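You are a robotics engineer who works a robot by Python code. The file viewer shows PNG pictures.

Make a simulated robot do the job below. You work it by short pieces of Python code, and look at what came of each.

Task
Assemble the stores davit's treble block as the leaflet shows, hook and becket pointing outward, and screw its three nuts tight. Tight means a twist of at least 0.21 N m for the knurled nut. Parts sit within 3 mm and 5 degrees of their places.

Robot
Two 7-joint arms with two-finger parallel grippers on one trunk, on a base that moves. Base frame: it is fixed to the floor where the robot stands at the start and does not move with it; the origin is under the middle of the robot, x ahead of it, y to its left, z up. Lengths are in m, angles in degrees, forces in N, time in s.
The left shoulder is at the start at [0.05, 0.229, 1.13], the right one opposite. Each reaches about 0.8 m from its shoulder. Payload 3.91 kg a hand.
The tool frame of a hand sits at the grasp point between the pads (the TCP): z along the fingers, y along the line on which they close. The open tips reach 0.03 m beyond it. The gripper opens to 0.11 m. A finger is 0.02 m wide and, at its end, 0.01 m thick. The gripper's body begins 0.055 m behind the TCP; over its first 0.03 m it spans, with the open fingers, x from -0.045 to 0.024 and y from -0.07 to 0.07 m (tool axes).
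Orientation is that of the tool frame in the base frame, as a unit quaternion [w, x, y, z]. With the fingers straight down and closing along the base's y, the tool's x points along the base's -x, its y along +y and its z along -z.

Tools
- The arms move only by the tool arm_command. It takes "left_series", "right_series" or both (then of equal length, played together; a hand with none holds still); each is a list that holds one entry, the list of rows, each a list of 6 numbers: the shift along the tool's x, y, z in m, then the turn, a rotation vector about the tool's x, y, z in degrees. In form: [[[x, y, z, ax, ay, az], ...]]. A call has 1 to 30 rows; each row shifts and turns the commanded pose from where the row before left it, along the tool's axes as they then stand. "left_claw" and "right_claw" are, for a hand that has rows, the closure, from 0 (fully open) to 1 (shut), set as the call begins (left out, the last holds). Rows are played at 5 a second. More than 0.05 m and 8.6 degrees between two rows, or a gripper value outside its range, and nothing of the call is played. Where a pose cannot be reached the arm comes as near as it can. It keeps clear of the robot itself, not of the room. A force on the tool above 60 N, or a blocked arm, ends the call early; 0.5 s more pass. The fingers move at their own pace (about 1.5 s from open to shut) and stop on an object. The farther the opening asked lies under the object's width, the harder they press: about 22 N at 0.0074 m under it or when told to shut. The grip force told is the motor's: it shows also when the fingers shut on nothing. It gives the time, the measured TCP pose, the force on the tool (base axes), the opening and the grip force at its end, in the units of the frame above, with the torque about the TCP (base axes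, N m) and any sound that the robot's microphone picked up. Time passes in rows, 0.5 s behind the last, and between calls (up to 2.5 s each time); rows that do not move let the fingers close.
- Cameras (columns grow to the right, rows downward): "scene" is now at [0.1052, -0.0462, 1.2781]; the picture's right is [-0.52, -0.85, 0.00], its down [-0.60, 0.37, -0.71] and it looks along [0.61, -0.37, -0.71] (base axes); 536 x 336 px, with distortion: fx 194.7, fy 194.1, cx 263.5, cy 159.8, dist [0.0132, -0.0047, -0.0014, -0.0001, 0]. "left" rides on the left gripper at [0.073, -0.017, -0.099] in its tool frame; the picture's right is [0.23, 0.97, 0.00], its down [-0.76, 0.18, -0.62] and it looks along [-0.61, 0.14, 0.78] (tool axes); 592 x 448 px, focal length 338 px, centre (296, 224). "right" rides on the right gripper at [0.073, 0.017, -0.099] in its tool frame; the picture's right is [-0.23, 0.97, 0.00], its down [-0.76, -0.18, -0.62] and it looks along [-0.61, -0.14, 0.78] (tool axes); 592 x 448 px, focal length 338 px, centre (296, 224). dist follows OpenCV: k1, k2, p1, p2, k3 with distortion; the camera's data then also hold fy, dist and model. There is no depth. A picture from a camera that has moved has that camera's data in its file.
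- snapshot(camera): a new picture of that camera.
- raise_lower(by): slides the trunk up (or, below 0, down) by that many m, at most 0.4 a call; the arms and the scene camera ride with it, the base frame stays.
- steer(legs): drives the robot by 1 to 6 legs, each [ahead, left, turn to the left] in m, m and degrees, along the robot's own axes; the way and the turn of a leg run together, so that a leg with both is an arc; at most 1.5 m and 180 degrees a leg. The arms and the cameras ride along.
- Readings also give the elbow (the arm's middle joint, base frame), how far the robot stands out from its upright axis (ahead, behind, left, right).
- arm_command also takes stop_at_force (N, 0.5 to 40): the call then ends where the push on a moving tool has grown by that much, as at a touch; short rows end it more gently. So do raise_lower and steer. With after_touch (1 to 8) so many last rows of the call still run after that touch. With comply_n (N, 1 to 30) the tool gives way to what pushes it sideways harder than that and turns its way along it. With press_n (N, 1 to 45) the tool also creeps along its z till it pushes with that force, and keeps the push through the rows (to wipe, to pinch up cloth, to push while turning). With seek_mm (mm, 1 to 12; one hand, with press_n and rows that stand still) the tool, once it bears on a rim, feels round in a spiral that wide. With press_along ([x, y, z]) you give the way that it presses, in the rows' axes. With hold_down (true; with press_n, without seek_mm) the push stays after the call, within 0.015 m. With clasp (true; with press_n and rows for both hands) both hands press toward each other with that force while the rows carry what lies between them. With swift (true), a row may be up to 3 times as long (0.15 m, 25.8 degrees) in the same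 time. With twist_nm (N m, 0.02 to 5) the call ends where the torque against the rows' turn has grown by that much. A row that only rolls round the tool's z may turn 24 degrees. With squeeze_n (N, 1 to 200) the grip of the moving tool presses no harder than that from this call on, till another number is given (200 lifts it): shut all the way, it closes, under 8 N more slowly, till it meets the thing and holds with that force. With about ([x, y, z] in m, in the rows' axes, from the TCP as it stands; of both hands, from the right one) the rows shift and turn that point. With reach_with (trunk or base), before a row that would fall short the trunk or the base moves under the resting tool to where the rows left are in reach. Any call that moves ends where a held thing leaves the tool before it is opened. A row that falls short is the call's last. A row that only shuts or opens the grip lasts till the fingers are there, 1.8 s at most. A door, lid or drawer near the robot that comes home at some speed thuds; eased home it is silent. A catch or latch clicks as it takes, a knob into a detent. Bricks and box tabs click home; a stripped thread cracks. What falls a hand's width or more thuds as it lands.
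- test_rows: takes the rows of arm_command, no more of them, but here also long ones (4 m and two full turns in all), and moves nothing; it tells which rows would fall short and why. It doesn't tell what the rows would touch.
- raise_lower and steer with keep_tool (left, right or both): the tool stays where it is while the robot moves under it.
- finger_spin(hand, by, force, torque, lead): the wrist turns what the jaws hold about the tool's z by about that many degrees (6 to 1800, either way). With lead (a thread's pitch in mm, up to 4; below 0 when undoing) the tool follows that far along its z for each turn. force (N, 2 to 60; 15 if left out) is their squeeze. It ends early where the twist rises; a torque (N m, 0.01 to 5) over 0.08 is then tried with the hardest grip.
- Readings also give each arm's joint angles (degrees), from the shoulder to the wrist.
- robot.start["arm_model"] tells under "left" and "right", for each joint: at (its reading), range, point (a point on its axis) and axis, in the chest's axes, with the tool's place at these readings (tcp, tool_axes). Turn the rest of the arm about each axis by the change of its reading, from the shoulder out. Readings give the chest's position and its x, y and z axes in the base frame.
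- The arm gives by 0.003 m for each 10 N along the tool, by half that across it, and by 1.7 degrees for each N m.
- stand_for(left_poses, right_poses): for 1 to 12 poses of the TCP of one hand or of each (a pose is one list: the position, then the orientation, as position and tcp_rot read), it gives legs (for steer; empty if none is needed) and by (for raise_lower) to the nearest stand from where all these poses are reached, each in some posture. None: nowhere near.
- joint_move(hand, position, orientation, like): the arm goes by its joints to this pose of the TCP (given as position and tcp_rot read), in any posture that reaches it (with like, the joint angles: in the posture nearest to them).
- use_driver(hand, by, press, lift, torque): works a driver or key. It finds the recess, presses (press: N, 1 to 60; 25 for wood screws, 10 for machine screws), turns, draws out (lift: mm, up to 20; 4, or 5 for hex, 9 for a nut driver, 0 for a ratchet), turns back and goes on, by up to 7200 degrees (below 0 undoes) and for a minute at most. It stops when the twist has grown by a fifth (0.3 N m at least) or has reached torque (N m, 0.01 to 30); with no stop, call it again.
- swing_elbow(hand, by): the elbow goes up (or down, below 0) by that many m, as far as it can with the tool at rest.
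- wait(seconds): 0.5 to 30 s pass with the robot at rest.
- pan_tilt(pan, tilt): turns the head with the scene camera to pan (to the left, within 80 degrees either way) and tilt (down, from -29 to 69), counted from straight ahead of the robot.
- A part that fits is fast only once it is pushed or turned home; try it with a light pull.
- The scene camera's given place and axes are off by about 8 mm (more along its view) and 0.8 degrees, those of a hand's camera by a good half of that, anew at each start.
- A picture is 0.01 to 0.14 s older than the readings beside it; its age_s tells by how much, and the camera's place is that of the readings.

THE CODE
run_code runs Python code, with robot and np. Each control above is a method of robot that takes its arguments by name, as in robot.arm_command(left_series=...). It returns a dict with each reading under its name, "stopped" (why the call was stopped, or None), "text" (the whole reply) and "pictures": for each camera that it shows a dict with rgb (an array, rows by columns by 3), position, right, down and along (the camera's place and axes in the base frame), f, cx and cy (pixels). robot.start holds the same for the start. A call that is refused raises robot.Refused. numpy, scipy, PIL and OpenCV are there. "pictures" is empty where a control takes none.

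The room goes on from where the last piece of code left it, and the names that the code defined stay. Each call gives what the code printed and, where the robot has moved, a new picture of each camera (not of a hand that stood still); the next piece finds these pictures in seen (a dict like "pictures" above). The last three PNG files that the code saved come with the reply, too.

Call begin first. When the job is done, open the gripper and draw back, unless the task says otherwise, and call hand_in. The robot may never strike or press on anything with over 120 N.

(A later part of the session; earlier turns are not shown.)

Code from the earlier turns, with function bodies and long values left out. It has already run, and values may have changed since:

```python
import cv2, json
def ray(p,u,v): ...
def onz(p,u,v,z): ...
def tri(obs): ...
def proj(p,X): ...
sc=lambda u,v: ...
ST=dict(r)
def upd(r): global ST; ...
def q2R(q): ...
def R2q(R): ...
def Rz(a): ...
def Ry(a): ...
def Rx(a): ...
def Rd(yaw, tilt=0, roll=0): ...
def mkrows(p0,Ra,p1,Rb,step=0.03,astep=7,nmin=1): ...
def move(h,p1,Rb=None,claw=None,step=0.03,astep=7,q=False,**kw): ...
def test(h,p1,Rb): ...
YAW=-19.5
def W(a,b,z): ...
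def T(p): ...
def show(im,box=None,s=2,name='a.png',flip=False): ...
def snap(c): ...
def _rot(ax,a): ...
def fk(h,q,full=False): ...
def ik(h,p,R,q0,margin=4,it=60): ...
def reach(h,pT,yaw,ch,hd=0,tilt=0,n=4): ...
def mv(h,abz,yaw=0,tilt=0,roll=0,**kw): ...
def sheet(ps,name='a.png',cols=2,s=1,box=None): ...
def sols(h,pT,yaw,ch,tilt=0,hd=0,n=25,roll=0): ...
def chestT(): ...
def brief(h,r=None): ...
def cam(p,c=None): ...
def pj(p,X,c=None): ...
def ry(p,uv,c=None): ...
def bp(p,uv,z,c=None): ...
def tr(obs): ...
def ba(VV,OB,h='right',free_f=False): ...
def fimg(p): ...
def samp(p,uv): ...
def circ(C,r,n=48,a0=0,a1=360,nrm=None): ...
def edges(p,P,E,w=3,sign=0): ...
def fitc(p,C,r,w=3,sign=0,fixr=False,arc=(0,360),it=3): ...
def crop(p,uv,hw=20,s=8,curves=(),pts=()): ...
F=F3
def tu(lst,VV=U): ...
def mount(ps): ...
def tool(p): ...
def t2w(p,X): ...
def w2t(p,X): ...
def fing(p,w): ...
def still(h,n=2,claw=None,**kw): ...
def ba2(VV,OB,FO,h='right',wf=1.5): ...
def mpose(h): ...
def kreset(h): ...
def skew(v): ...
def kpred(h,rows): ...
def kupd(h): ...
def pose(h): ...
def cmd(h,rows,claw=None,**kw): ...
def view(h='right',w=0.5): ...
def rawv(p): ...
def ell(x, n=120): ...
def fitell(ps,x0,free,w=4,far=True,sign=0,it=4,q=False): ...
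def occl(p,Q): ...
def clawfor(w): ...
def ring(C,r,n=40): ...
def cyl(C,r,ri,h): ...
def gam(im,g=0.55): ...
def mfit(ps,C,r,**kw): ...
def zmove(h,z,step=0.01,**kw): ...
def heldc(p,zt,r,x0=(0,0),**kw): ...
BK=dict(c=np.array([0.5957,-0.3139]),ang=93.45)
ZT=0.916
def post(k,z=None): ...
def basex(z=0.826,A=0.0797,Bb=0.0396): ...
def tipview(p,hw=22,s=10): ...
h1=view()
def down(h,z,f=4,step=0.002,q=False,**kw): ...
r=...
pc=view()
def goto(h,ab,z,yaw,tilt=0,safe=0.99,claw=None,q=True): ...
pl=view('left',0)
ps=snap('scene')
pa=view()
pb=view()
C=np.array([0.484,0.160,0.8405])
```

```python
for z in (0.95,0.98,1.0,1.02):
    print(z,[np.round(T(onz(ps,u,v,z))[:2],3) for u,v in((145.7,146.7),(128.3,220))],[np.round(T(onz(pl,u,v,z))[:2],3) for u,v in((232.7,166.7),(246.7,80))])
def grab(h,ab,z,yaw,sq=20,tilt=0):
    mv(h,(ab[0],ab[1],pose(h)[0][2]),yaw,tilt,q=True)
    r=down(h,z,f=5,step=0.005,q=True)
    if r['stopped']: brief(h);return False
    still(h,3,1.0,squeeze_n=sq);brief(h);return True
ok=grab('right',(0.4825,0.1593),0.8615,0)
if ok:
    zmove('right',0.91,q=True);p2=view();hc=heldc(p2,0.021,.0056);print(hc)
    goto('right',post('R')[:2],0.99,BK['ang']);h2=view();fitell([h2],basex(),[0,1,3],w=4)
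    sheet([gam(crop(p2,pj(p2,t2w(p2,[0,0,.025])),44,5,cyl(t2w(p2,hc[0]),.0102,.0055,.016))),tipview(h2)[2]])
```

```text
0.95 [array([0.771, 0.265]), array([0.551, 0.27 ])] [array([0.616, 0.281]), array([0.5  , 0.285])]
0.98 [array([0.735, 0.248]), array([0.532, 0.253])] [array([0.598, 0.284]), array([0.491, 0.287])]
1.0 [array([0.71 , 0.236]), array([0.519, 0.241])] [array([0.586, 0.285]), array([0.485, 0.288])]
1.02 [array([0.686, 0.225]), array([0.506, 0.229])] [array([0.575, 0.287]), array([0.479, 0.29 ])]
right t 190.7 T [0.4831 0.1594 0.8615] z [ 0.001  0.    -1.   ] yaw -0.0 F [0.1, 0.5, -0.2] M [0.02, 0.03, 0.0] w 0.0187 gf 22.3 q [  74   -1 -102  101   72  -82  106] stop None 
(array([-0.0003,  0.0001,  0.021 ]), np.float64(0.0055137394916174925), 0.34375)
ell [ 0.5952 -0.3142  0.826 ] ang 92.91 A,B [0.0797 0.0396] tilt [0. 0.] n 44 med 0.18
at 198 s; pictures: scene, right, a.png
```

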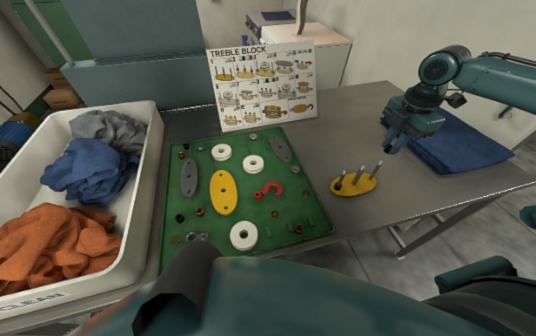

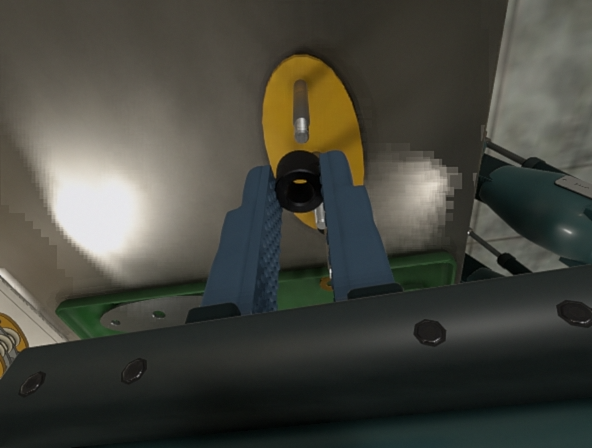

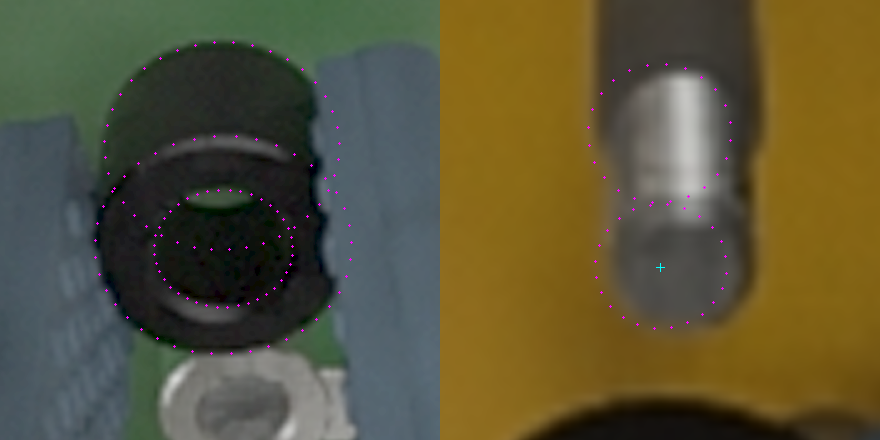

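```python
def postmodel(p,X,k,zlow=0.87):
    o=cam(p)[0];v=X[:2]-o[:2];d=np.linalg.norm(v);v/=d;a0=np.degrees(np.arctan2(v[1],v[0]));P=[];E=[];Wt=[]
    for r,z0,z1,n in ((.0039,ZT-.014,ZT-.002,10),(.007 if k=='C' else .005,max(zlow,ZT-.05),ZT-.023,10)):
        if z1<=z0: continue
        al=90+np.degrees(np.arcsin(min(1,r/d)))
        for s in(-1,1):
            e=np.array([np.cos(np.radians(a0+s*al)),np.sin(np.radians(a0+s*al)),0])
            for z in np.linspace(z0,z1,n):P.append(np.r_[X[:2],z]+r*e);E.append(e)
    for a in np.linspace(-70,70,21):
        e=np.array([np.cos(np.radians(a0+a)),np.sin(np.radians(a0+a)),0]);P.append(np.r_[X[:2],ZT-0.0003]+.0036*e);E.append(e)
    return np.array(P),np.array(E)
def escore(p,P,E,offs,cap=25):
    uv=pj(p,P);n=pj(p,P+1e-4*E)-uv;n/=np.linalg.norm(n,axis=1,keepdims=True)
    Q=pj(p,P[None]+offs[:,None]);g=np.linalg.norm(samp(p,Q+.6*n)-samp(p,Q-.6*n),axis=-1)
    return np.sqrt(g)
def grid(w=0.003,s=0.0001):
    g=np.arange(-w,w+s/2,s);return np.array([[x,y,0] for x in g for y in g])
def fitpost(p,k,zlow=0.87,w=0.0025):
    X=post(k);P,E=postmodel(p,X,k,zlow);offs=grid(w);s=escore(p,P,E,offs).mean(1);o=offs[s.argmax()]
    return X+o,gam(crop(p,pj(p,X-[0,0,.01]),27.5,8,[P+o],[X+o]),.8)
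for p,k in((h2,'R'),(pc if False else h1,'C')):
    X,im=fitpost(p,k);print(k,X,post(k))
X,im=fitpost(h2,'R');show(im,s=1.5)
```

```text
R [ 0.5982 -0.373   0.916 ] [ 0.5993 -0.3735  0.916 ]
C [ 0.5958 -0.3132  0.916 ] [ 0.5957 -0.3139  0.916 ]
at 198 s; pictures: a.png
```

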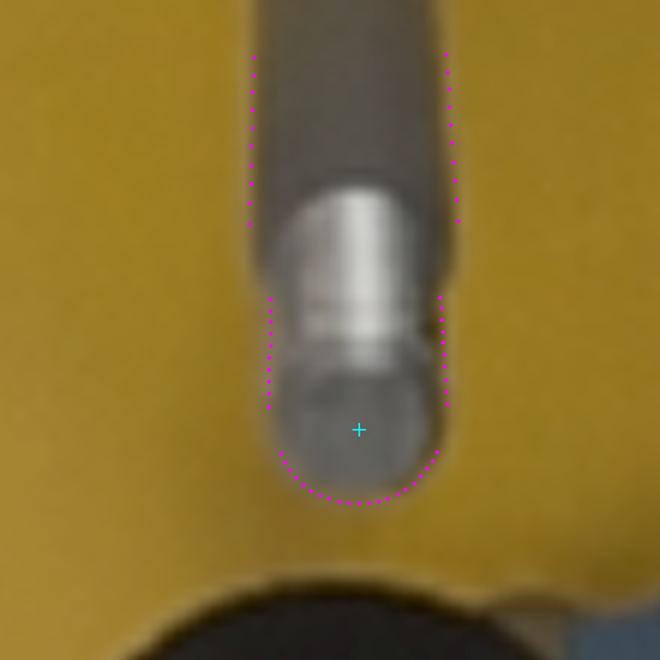

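```python
ZT=0.9167
def aim(h,X,ht,z,R=None):
    if R is None:R=pose(h)[1]
    off=T(R@np.array(ht));return move(h,W(X[0]-off[0],X[1]-off[1],z),R,q=True,step=0.015)
def seat(h,X,ht,zb,zseat,wopen,up=0.99):
    # zb: tool z of the part's underside
    aim(h,X,ht,ZT+zb+0.004)
    zs=zseat+zb;r=down(h,max(zs+0.004,ZT+zb-0.027))
    if not r['stopped'] and pose(h)[0][2]>zs+0.005: r=down(h,zs+0.004,step=0.004)
    if not r['stopped']: r=down(h,zs-0.004,f=3,step=0.001)
    z=pose(h)[0][2]-zb;print('underside at %.4f, expected %.4f'%(z,zseat))
    if abs(z-zseat)<0.003:
        pa=view(h,0);still(h,2,clawfor(wopen));pb=view(h,0);zmove(h,up,step=0.015,q=True);return pa,pb
    print('NOT released')
X,im=fitpost(h2,'R');print(X)
o=seat('right',X,[0,0,0.037],0.037,0.827,0.034)
if o:
    pc=view();C=np.r_[X[:2],0.843]
    sheet([gam(crop(p,pj(p,C),45,6,cyl(C,.0102,.0055,.016))) for p in (*o,pc)],cols=3);print(fitpost(pc,'R')[0])
```

```text
[ 0.5982 -0.3733  0.9167]
right t 202.4 T [ 0.5985 -0.3735  0.9269] z [-0.     0.001 -1.   ] yaw 93.5 F [-1.4, -1.6, 0.4] M [-0.07, 0.05, -0.01] w 0.0187 gf 22.4 q [ 75  81 -87 101  85 -79 -72] stop None 
right t 205.7 T [ 0.5986 -0.3735  0.8684] z [ 0.     0.001 -1.   ] yaw 93.5 F [-0.4, -1.7, 0.8] M [-0.03, 0.01, 0.01] w 0.0187 gf 22.2 q [ 68  78 -89  98  82 -70 -72] stop None 
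right t 207.4 T [ 0.5986 -0.3735  0.865 ] z [ 0.     0.001 -1.   ] yaw 93.5 F [-0.4, -0.3, -0.3] M [-0.02, 0.0, 0.02] w 0.0187 gf 22.6 q [ 68  78 -90  97  82 -70 -72] stop stopped in row 6 (right hand): the force on the tool changed by as much as was asked; the commanded pose now lies on the row's line, as far along as the tool got 
underside at 0.8280, expected 0.8270
[ 0.5991 -0.3736  0.9167]
at 211 s; pictures: scene, right, a.png
```

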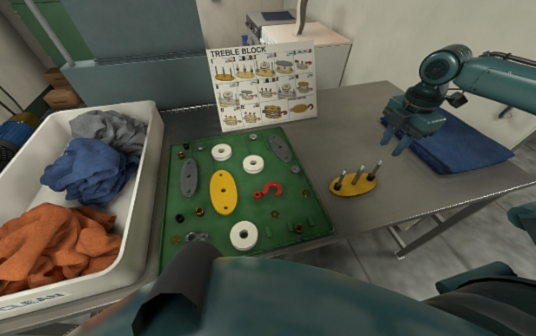

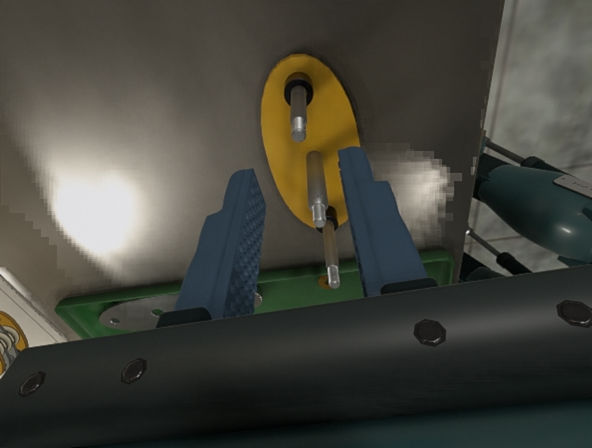

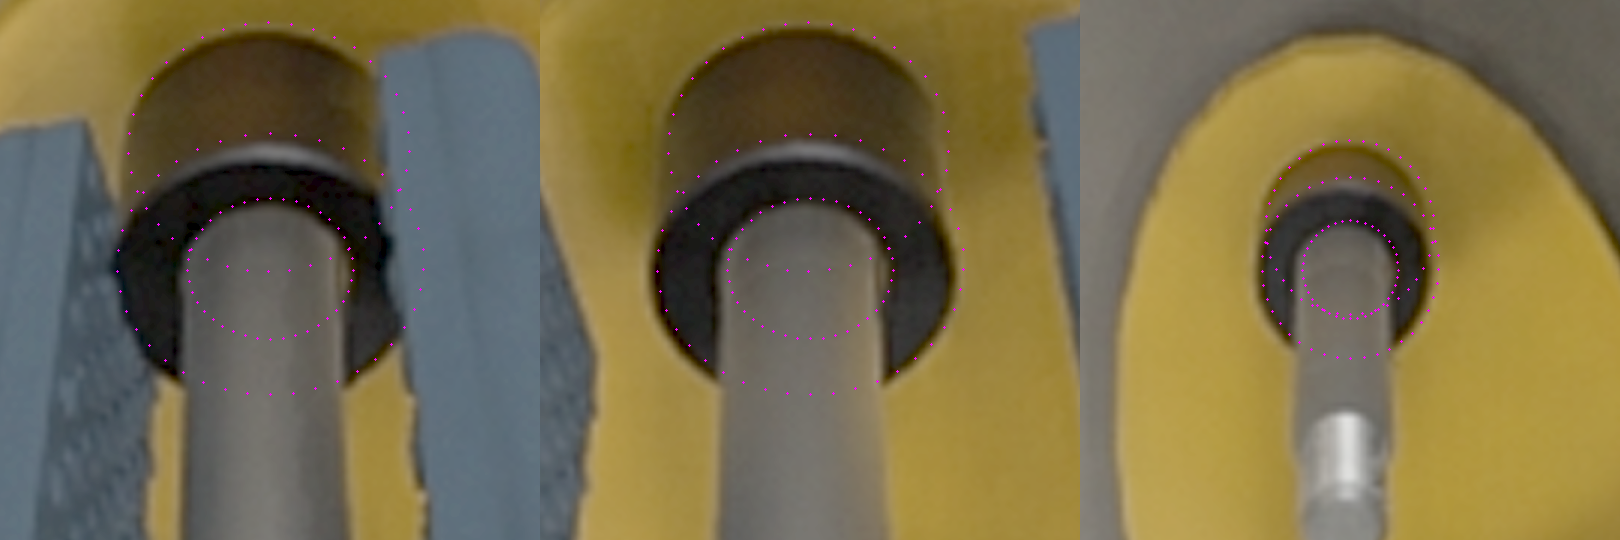

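```python
def ortho(p,C,z,half=0.06,n=600):
    g=np.linspace(half,-half,n);A,Bm=np.meshgrid(g,g,indexing='ij')
    X=np.stack([C[0]+A,C[1]+Bm,np.full_like(A,z)],-1);uv=pj(p,X).astype(np.float32)
    im=cv2.remap(p['rgb'],uv[...,0],uv[...,1],cv2.INTER_CUBIC);im=gam(im,.75).copy()
    for k in np.arange(-0.1,0.1001,0.01):
        j=int(round((half-k)/(2*half)*(n-1)))
        if 0<=j<n:
            L=14 if abs(k)<1e-6 else 6;im[j,:L]=255;im[:L,j]=255;im[j,-L:]=255;im[-L:,j]=255
    cv2.drawMarker(im,(n//2,n//2),(0,255,255),cv2.MARKER_CROSS,9)
    return im
C=np.r_[F['bu1'][:2],0.8405]
goto('right',C[:2],0.91,90,claw=clawfor(0.042));pa=view()
mv('right',(C[0],C[1],0.90),0);pb=view()
print(mfit([pa,pb],C,.0077,w=4,sign=1),[fitc(p,C,.0105,3,arc=a) for p,a in((pa,(0,180)),(pb,(-90,90)))])
sheet([ortho(p,C,0.83) for p in(pa,pb)]+[gam(crop(p,pj(p,C),37.5,8,cyl(C,.0105,.0075,.016))) for p in (pa,pb)])
```

```text
right t 218.0 T [ 0.4981 -0.0925  0.8999] z [ 0. -0. -1.] yaw -0.0 F [-0.2, -0.3, 0.9] M [-0.03, -0.01, 0.04] w 0.0417 gf 0.0 q [ 60  51 -83 133  66 -91  81] stop None 
(array([ 0.4975, -0.0917,  0.8407]), array([0.1, 0.1]), np.float64(0.0073289949956620495)) [(array([ 0.4976, -0.0916,  0.8405]), np.float64(0.01095019235881766), 0.90625), (array([ 0.4973, -0.0917,  0.8405]), np.float64(0.01117151999653054), 0.96875)]
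at 219 s; pictures: scene, right, a.png
```

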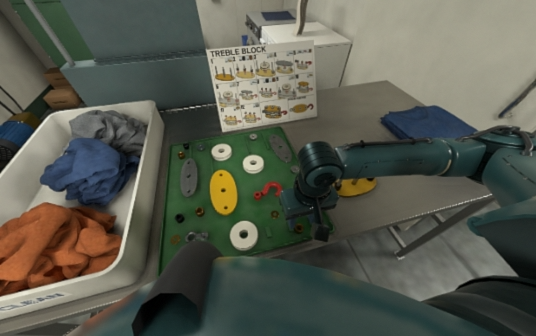

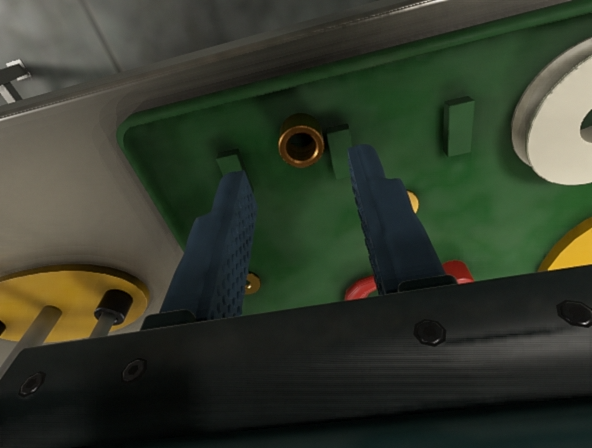

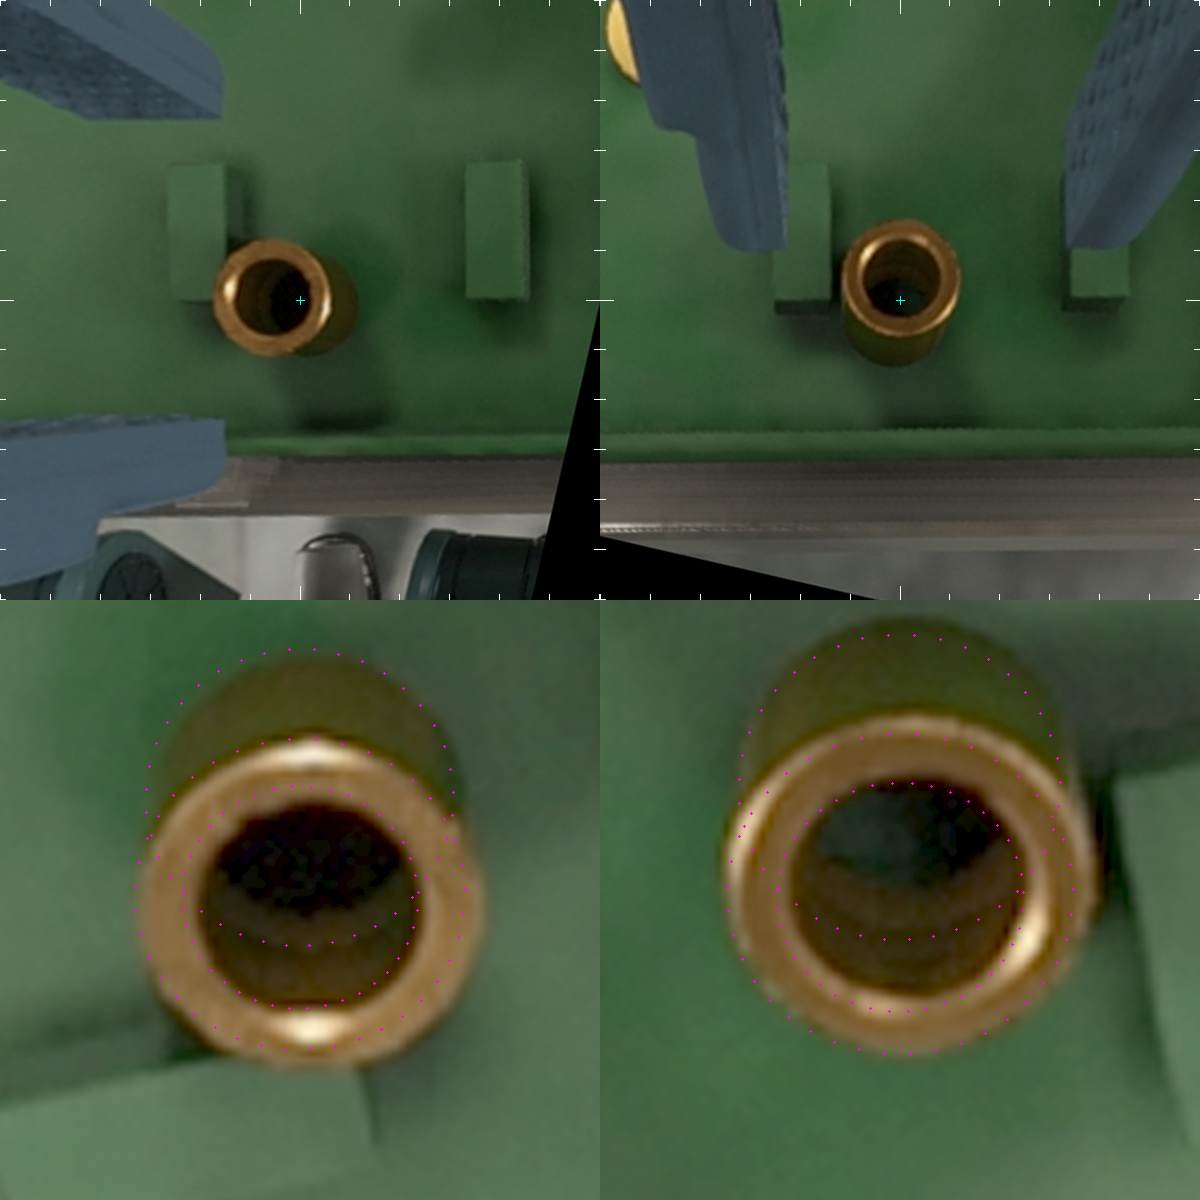

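```python
mv('right',(0.4978,-0.0917,0.90),90,claw=clawfor(0.030),q=True)
ok=grab('right',(0.4978,-0.0917),0.8615,90)
if ok:
    zmove('right',0.91,q=True);p2=view();hc=heldc(p2,0.021,.0074,sign=1);print(hc,heldc(p2,0.021,.011,arc=(40,140)))
    goto('right',post('C')[:2],0.99,BK['ang']);h2=view();X,im=fitpost(h2,'C');print(X)
    sheet([gam(crop(p2,pj(p2,t2w(p2,[0,0,.025])),44,5,cyl(t2w(p2,hc[0]),.011,.0075,.016))),im],s=1.5)
```

```text
right t 224.8 T [ 0.4977 -0.0917  0.8612] z [-0. -0. -1.] yaw 90.0 F [0.1, -0.1, -1.0] M [-0.01, 0.03, -0.02] w 0.0208 gf 22.0 q [ 66  50 -96 130  62 -82  -7] stop None 
(array([-0.0008, -0.0003,  0.021 ]), np.float64(0.007324162787242007), 0.703125) (array([-0.0001, -0.0004,  0.021 ]), np.float64(0.011442878644439419), 0.90625)
[ 0.596  -0.3141  0.9167]
at 230 s; pictures: scene, right, a.png
```

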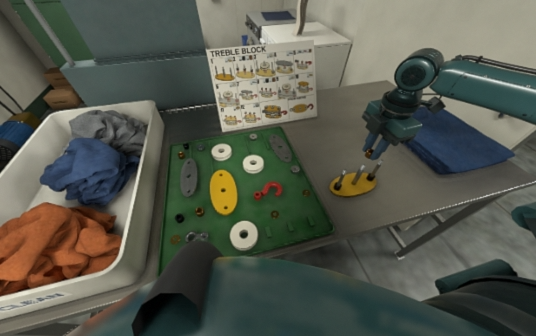

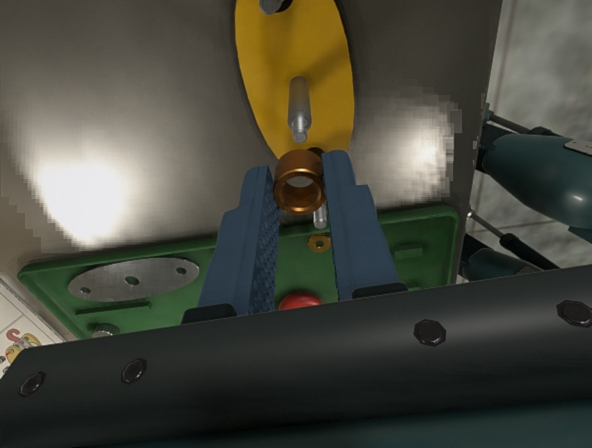

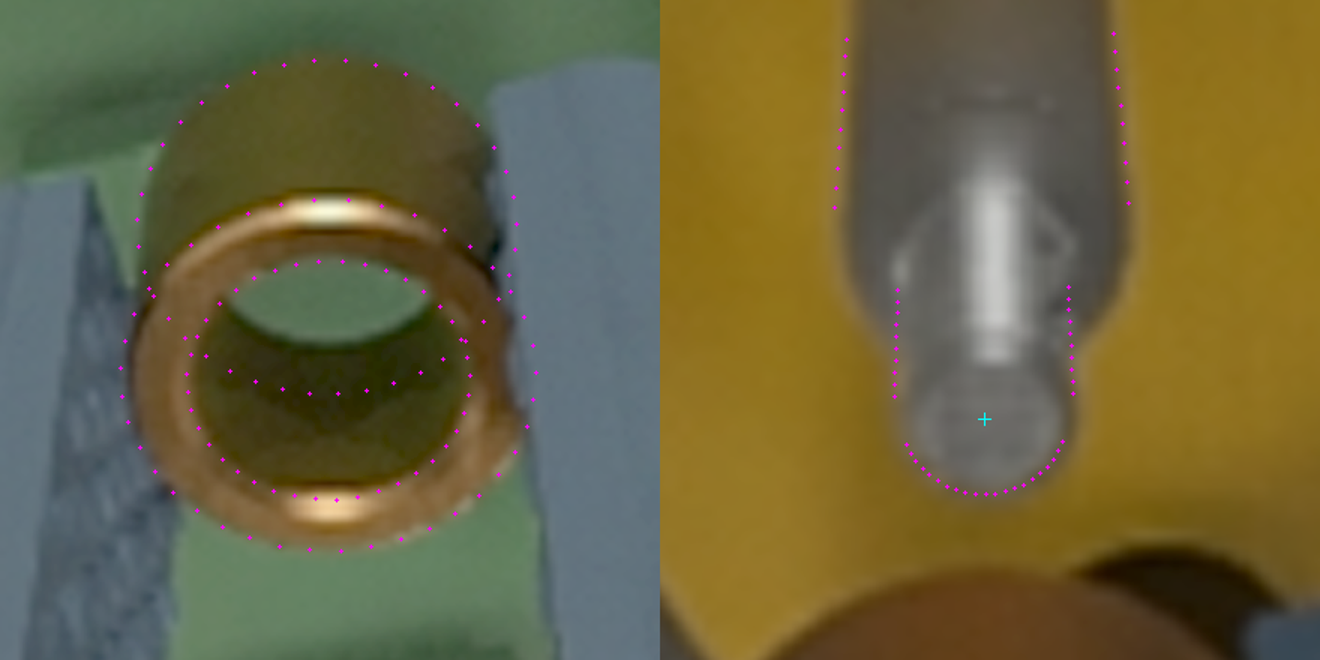

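```python
o=seat('right',X+[-0.0002,0.0002,0],[-0.0004,-0.0001,0.037],0.037,0.8275,0.036)
if o:
    pc=view();C=np.r_[X[:2],0.8435]
    sheet([gam(crop(p,pj(p,C),45,6,cyl(C,.011,.0075,.016))) for p in (*o,pc)],cols=3);print(fitpost(pc,'C')[0])
```

```text
right t 234.9 T [ 0.5958 -0.3142  0.9267] z [-0.001  0.001 -1.   ] yaw 93.5 F [0.4, 0.8, -0.3] M [0.01, -0.03, 0.01] w 0.0208 gf 21.6 q [ 72  77 -84 109  83 -80 -61] stop None 
right t 238.4 T [ 0.5958 -0.3143  0.8686] z [-0.     0.001 -1.   ] yaw 93.5 F [0.8, -0.4, -0.2] M [0.01, 0.0, -0.03] w 0.0208 gf 21.9 q [ 68  74 -90 105  79 -72 -61] stop None 
right t 240.6 T [ 0.5958 -0.3143  0.8649] z [-0.     0.001 -1.   ] yaw 93.5 F [0.4, 0.4, 0.8] M [0.01, 0.01, 0.01] w 0.0208 gf 22.0 q [ 68  74 -90 104  78 -71 -61] stop stopped in row 9 (right hand): the force on the tool changed by as much as was asked; the commanded pose now lies on the row's line, as far along as the tool got 
underside at 0.8279, expected 0.8275
[ 0.596  -0.3144  0.9167]
at 244 s; pictures: scene, right, a.png
```

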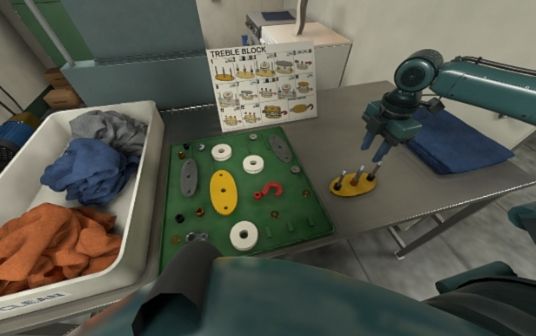

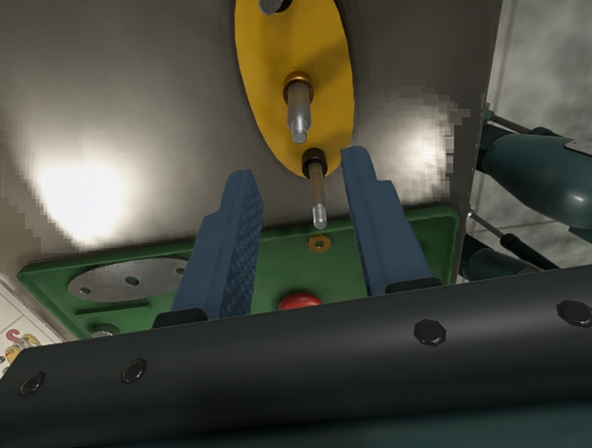

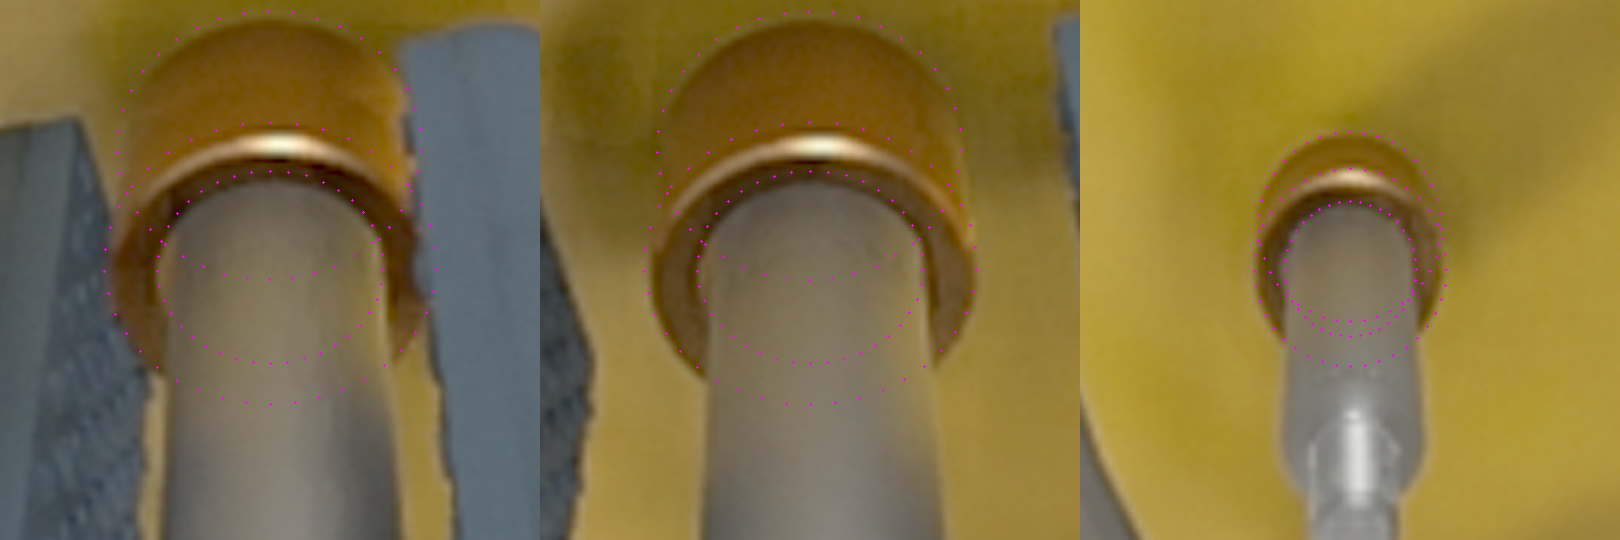

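```python
C=np.array([0.5172,0.0507,0.839])
goto('right',C[:2],0.92,80,claw=clawfor(0.086));pa=view()
mv('right',(C[0],C[1],0.90),25);pb=view()
print(mfit([pa,pb],C,.0114,w=3,sign=1))
x=fitell([pa,pb],[*C,0,.035,.035,0,0],[0,1,2],w=4)
sheet([gam(crop(p,pj(p,C),85,4,cyl(x[:3],.035,.0114,.014)),.9) for p in (pa,pb)])
```

```text
right t 250.2 T [0.5172 0.0509 0.8999] z [ 0. -0. -1.] yaw 25.0 F [-0.4, -0.5, -0.4] M [0.0, -0.01, 0.0] w 0.0864 gf 0.0 q [ 68  21 -89 116  68 -94  70] stop None 
(array([0.5169, 0.0499, 0.8411]), array([0.2, 0.2]), np.float64(0.011142912435757971))
ell [0.5172 0.0501 0.8398] ang 0.00 A,B [0.035 0.035] tilt [0. 0.] n 153 med 0.26
at 251 s; pictures: scene, right, a.png
```

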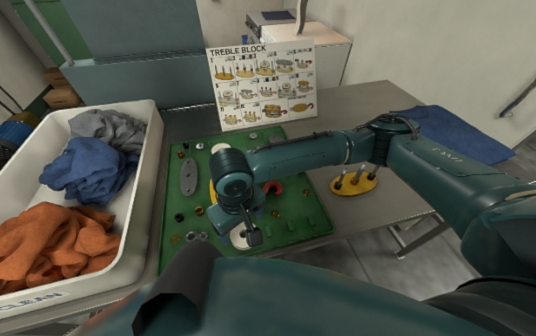

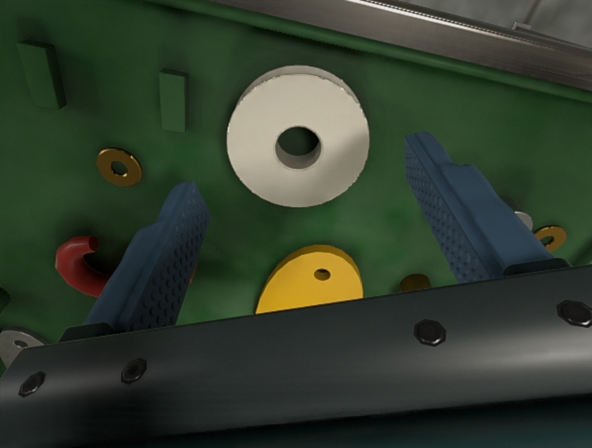

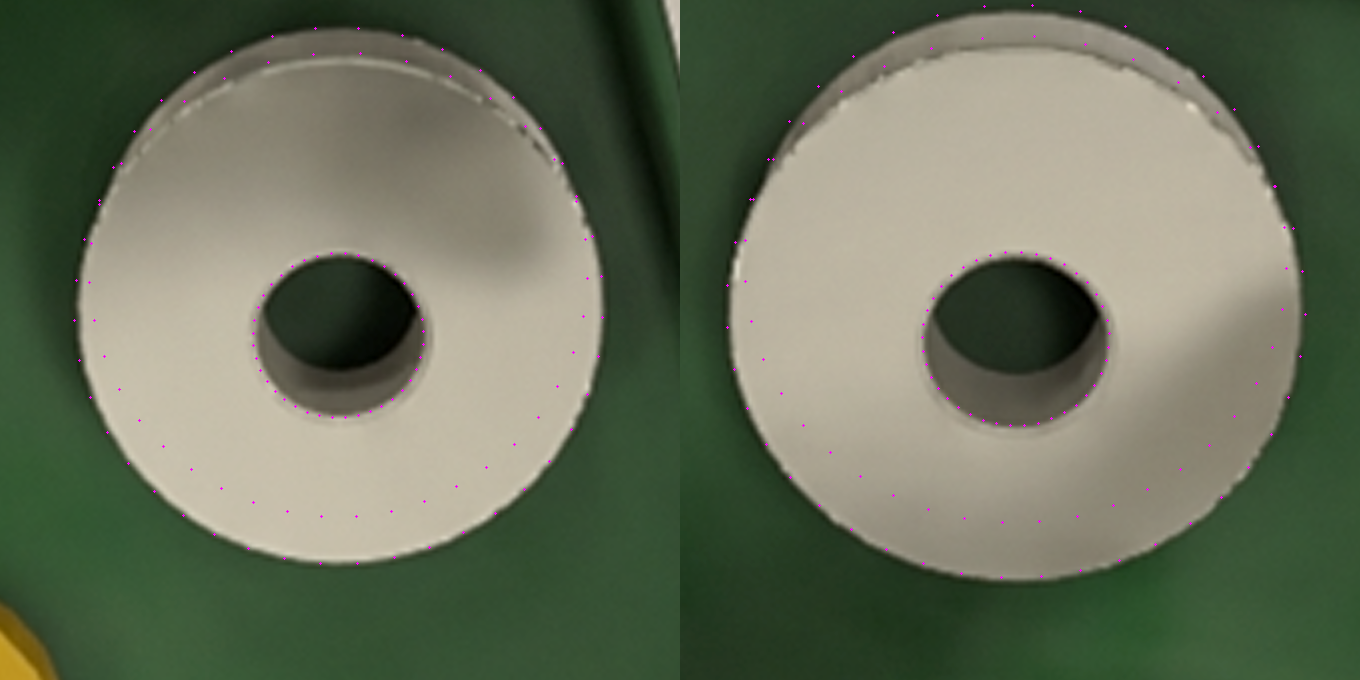

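```python
ok=grab('right',(0.5173,0.0502),0.856,25)
def heldsheave(p,zt):
    x=fitell([p],[*t2w(p,[0,0,zt]),0,.0346,.0346,0,0],[0,1],w=4,q=True)
    hc=heldc(p,zt,.0113,sign=1);print('outer',w2t(p,x[:3]),'hole',hc)
    return hc[0],gam(crop(p,pj(p,t2w(p,[0,0,.022])),95,440/190,cyl(t2w(p,hc[0]),.0346,.0113,.014)),.9)
if ok:
    zmove('right',0.91,q=True);p2=view();hc,im1=heldsheave(p2,0.0172)
    goto('right',post('C')[:2]+[0,0.035],0.99,BK['ang']);h2=view();X,im=fitpost(h2,'C');print(X)
    sheet([cv2.resize(im1,(440,440)),im],s=1.5)
```

```text
right t 254.7 T [0.5175 0.0503 0.8556] z [ 0. -0. -1.] yaw 25.0 F [0.0, -0.2, 0.3] M [-0.03, 0.01, -0.05] w 0.0693 gf 21.8 q [ 64  21 -92 113  63 -89  68] stop None 
outer [-0.0016 -0.0004  0.0172] hole (array([-0.0009, -0.0003,  0.0172]), np.float64(0.011341147820594222), 0.953125)
[ 0.5965 -0.3127  0.9167]
at 261 s; pictures: scene, right, a.png
```

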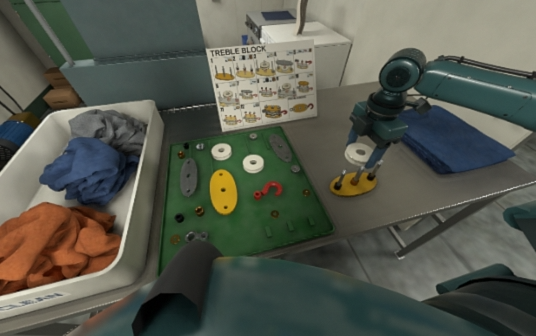

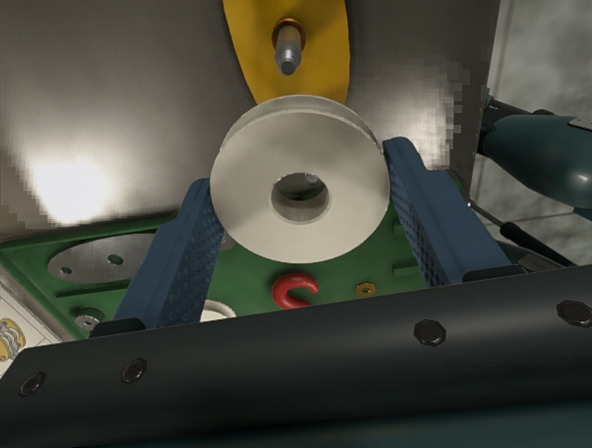

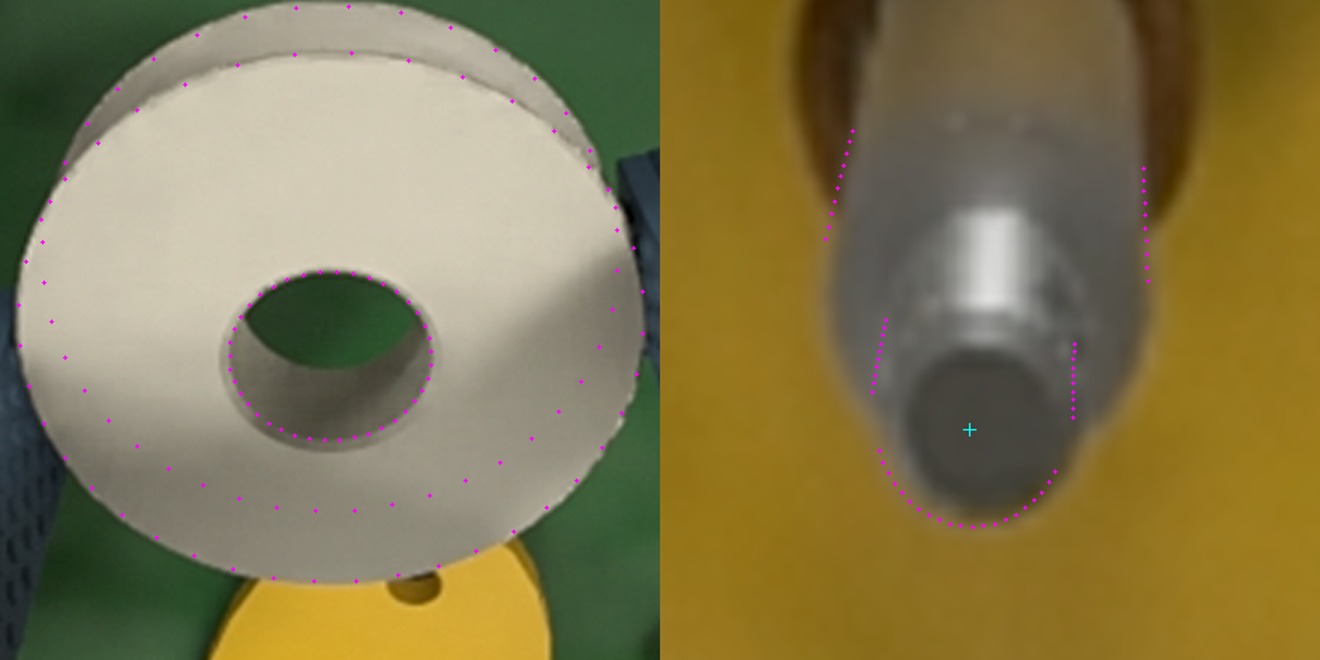

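```python
Xc=np.array([0.596,-0.3137,ZT]);ht=[-0.001,-0.0002,0.0312]
aim('right',Xc,ht,0.99);aim('right',Xc,ht,0.955)
r=down('right',0.925,step=0.004);h3=view();X3,im3=fitpost(h3,'C',0.90);print(X3,w2t(h3,X3))
r=down('right',0.882,step=0.004);h4=view()
C=np.r_[Xc[:2],0.8435]
sheet([cv2.resize(im3,(600,600)),gam(crop(h4,pj(h4,C),50,6,[ring(C,.011),ring(t2w(h4,[-.001,-.0002,.0172]),.0113),ring(t2w(h4,[-.001,-.0002,.0312]),.0113)]))])
```

```text
right t 264.7 T [ 0.5957 -0.3146  0.925 ] z [-0.001 -0.    -1.   ] yaw 93.5 F [0.1, 0.0, 0.1] M [0.01, -0.03, 0.02] w 0.0693 gf 22.0 q [ 68  77 -80 108  82 -82 -62] stop None 
[ 0.5951 -0.3138  0.9167] [-0.0009  0.0006  0.0083]
right t 267.9 T [ 0.5955 -0.3146  0.882 ] z [-0.001 -0.    -1.   ] yaw 93.5 F [0.3, -0.1, 0.1] M [-0.01, 0.03, 0.0] w 0.0693 gf 22.0 q [ 64  75 -82 106  79 -76 -61] stop None
at 268 s; pictures: scene, right, a.png
```

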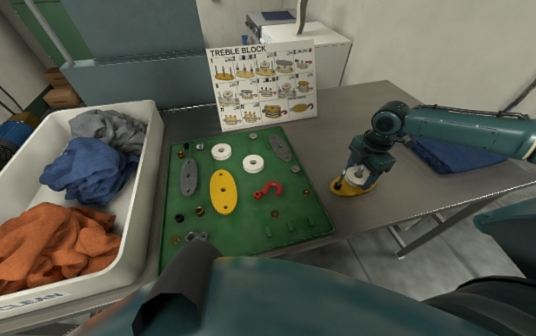

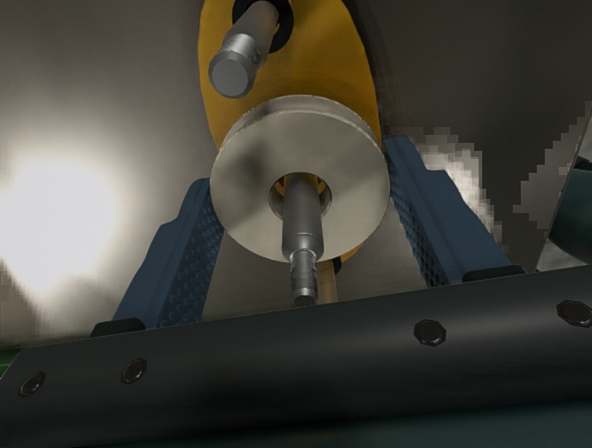

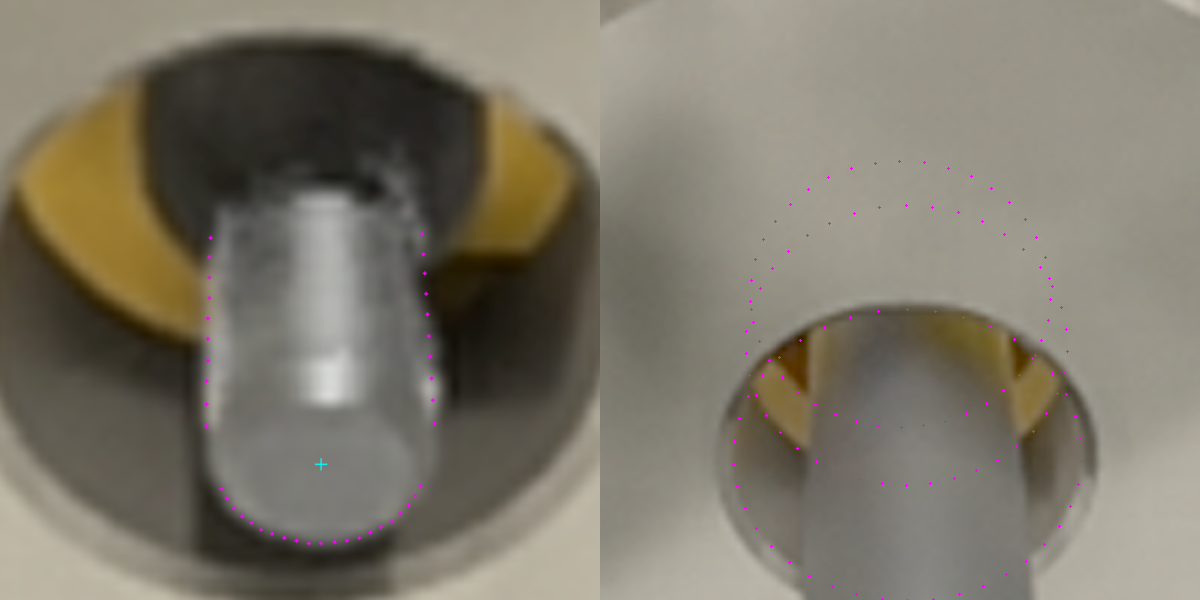

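```python
cmd('right',[[0,0.0007,0,0,0,0]])
r=down('right',0.8625,f=3,step=0.001)
h5=view(w=0);print('underside',pose('right')[0][2]-0.0312)
show(gam(crop(h5,pj(h5,C),60,6,[ring(C,.011)])))
```

```text
right t 273.0 T [ 0.5949 -0.3145  0.8624] z [-0.001  0.    -1.   ] yaw 93.5 F [0.3, -0.1, 0.9] M [0.04, 0.04, -0.01] w 0.0693 gf 21.3 q [ 64  74 -86 104  78 -72 -61] stop None 
underside 0.83118400279869
at 273 s; pictures: scene, right, a.png
```

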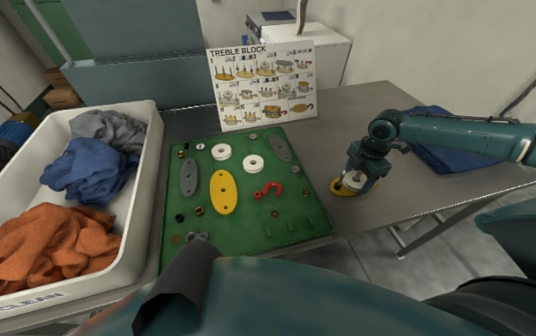

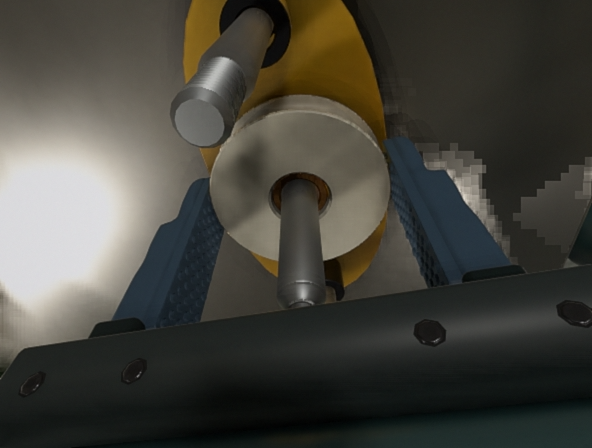

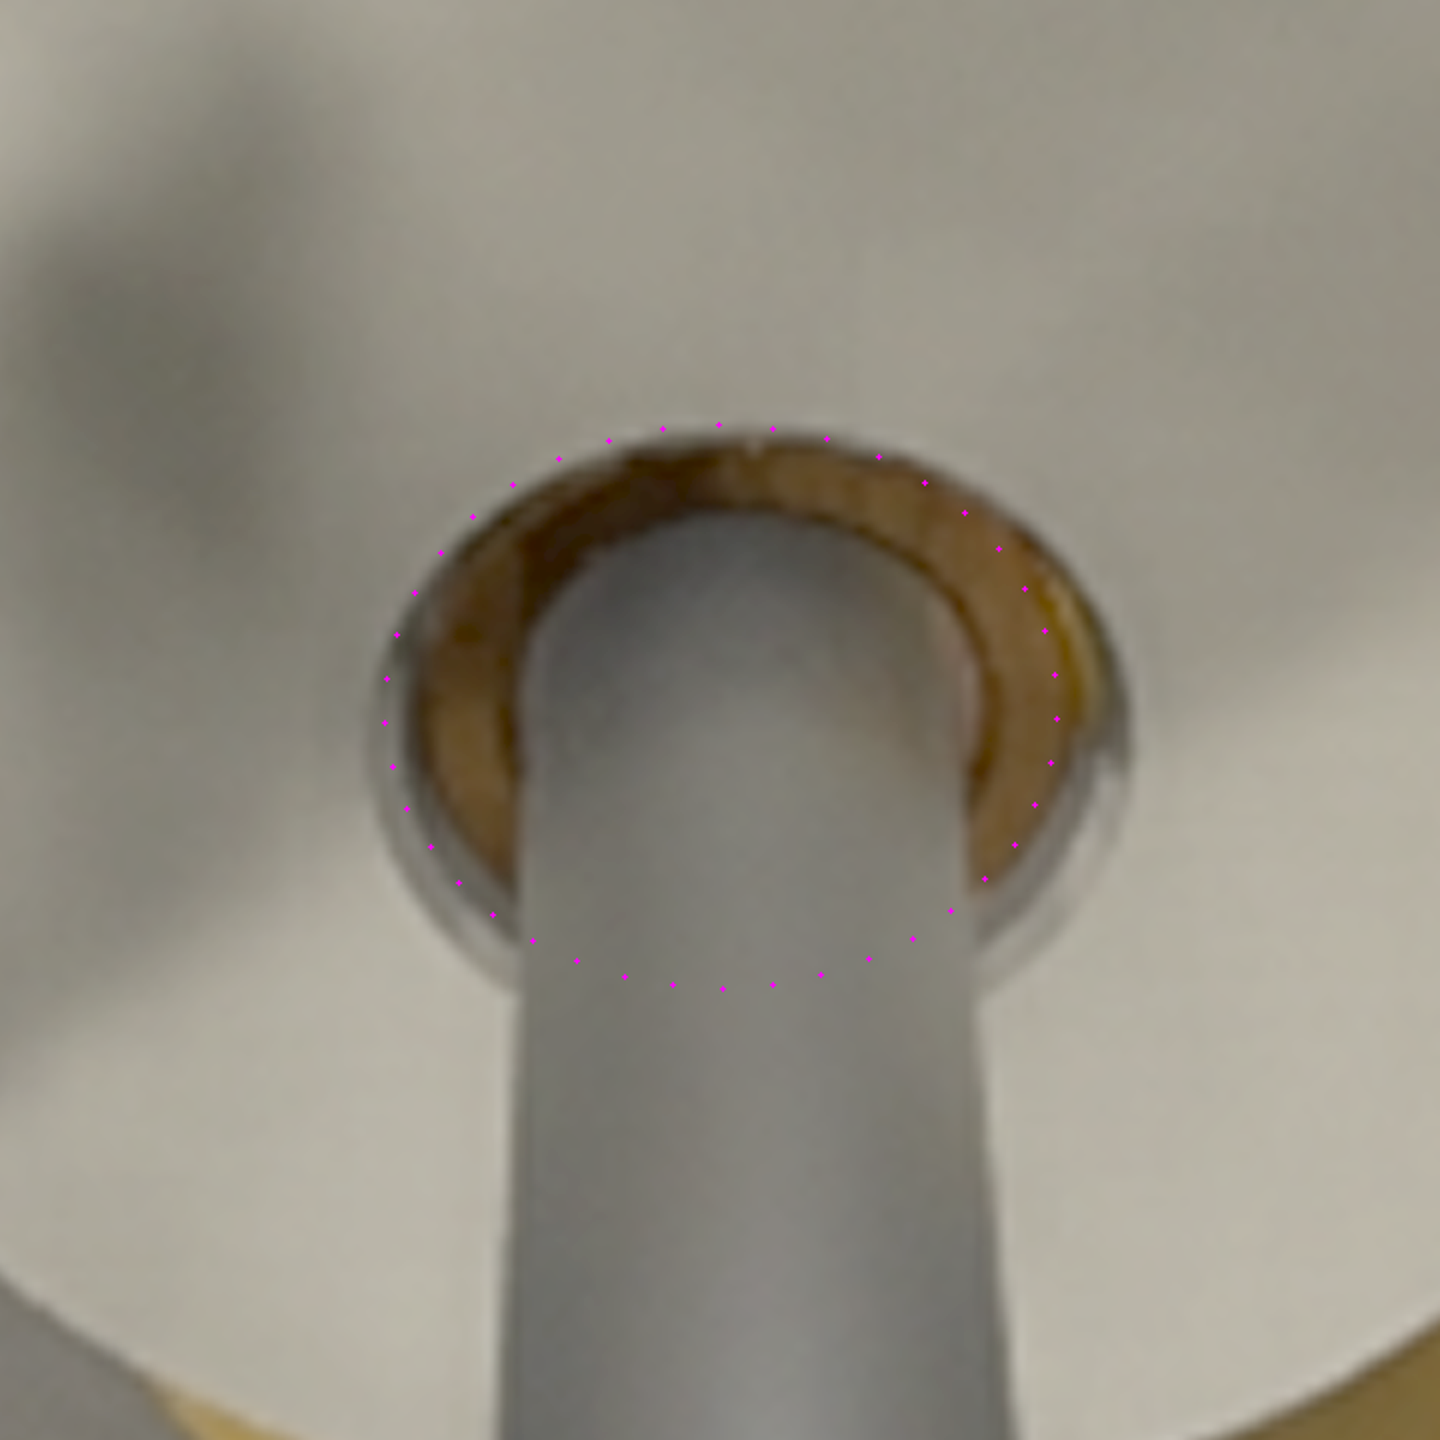

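```python
r=down('right',0.8575,f=2.5,step=0.001)
still('right',2,clawfor(0.086));zmove('right',0.99,step=0.015,q=True);pc=view()
print(fitell([pc],[*Xc[:2],0.8415,0,.0346,.0346,0,0],[0,1]))
GP=[]
for ab,z,yaw,tilt in (((0.76,-0.17),0.95,60,0),((0.79,-0.17),0.95,90,0),((0.80,-0.13),0.95,0,0),((0.80,-0.10),0.95,-70,0)):
    goto('right',ab,z,yaw,tilt,safe=0.99 if not GP else 0.9,claw=0,q=False);GP.append(view())
sheet([pc]+GP,cols=3)
```

```text
right t 274.1 T [ 0.5949 -0.3145  0.8617] z [-0.001  0.    -1.   ] yaw 93.5 F [0.0, -0.5, 0.4] M [0.01, -0.03, 0.01] w 0.0693 gf 22.0 q [ 64  74 -86 104  78 -72 -61] stop stopped in row 3 (right hand): the force on the tool changed by as much as was asked; the commanded pose now lies on the row's line, as far along as the tool got 
ell [ 0.5953 -0.3129  0.8415] ang 0.00 A,B [0.0346 0.0346] tilt [0. 0.] n 74 med 0.16
[ 0.5953 -0.3129  0.8415  0.      0.0346  0.0346  0.      0.    ]
right t 280.2 T [ 0.7602 -0.1701  0.9494] z [-0. -0. -1.] yaw 60.0 F [0.3, 0.0, 0.1] M [-0.01, 0.0, 0.02] w 0.1098 gf 0.0 q [ 78  37 -80  73  80 -90 -25] stop None 
right t 281.9 T [ 0.79   -0.1697  0.9502] z [-0.  0. -1.] yaw 90.0 F [0.1, 0.6, -0.1] M [-0.05, -0.01, -0.01] w 0.1098 gf 0.1 q [ 80  32 -80  62  80 -90 -60] stop None 
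right t 285.2 T [ 0.8001 -0.1299  0.9504] z [ 0.  0. -1.] yaw -0.0 F [-0.6, -0.1, -1.2] M [-0.01, -0.01, -0.04] w 0.1098 gf 0.0 q [ 78  25 -76  58  76 -91  32] stop None 
right t 288.0 T [ 0.7999 -0.1     0.9504] z [-0.  0. -1.] yaw -70.0 F [0.1, -0.4, 0.5] M [0.0, 0.04, 0.01] w 0.1098 gf 0.0 q [ 77  21 -73  56  73 -93 103] stop None
at 288 s; pictures: scene, right, a.png
```

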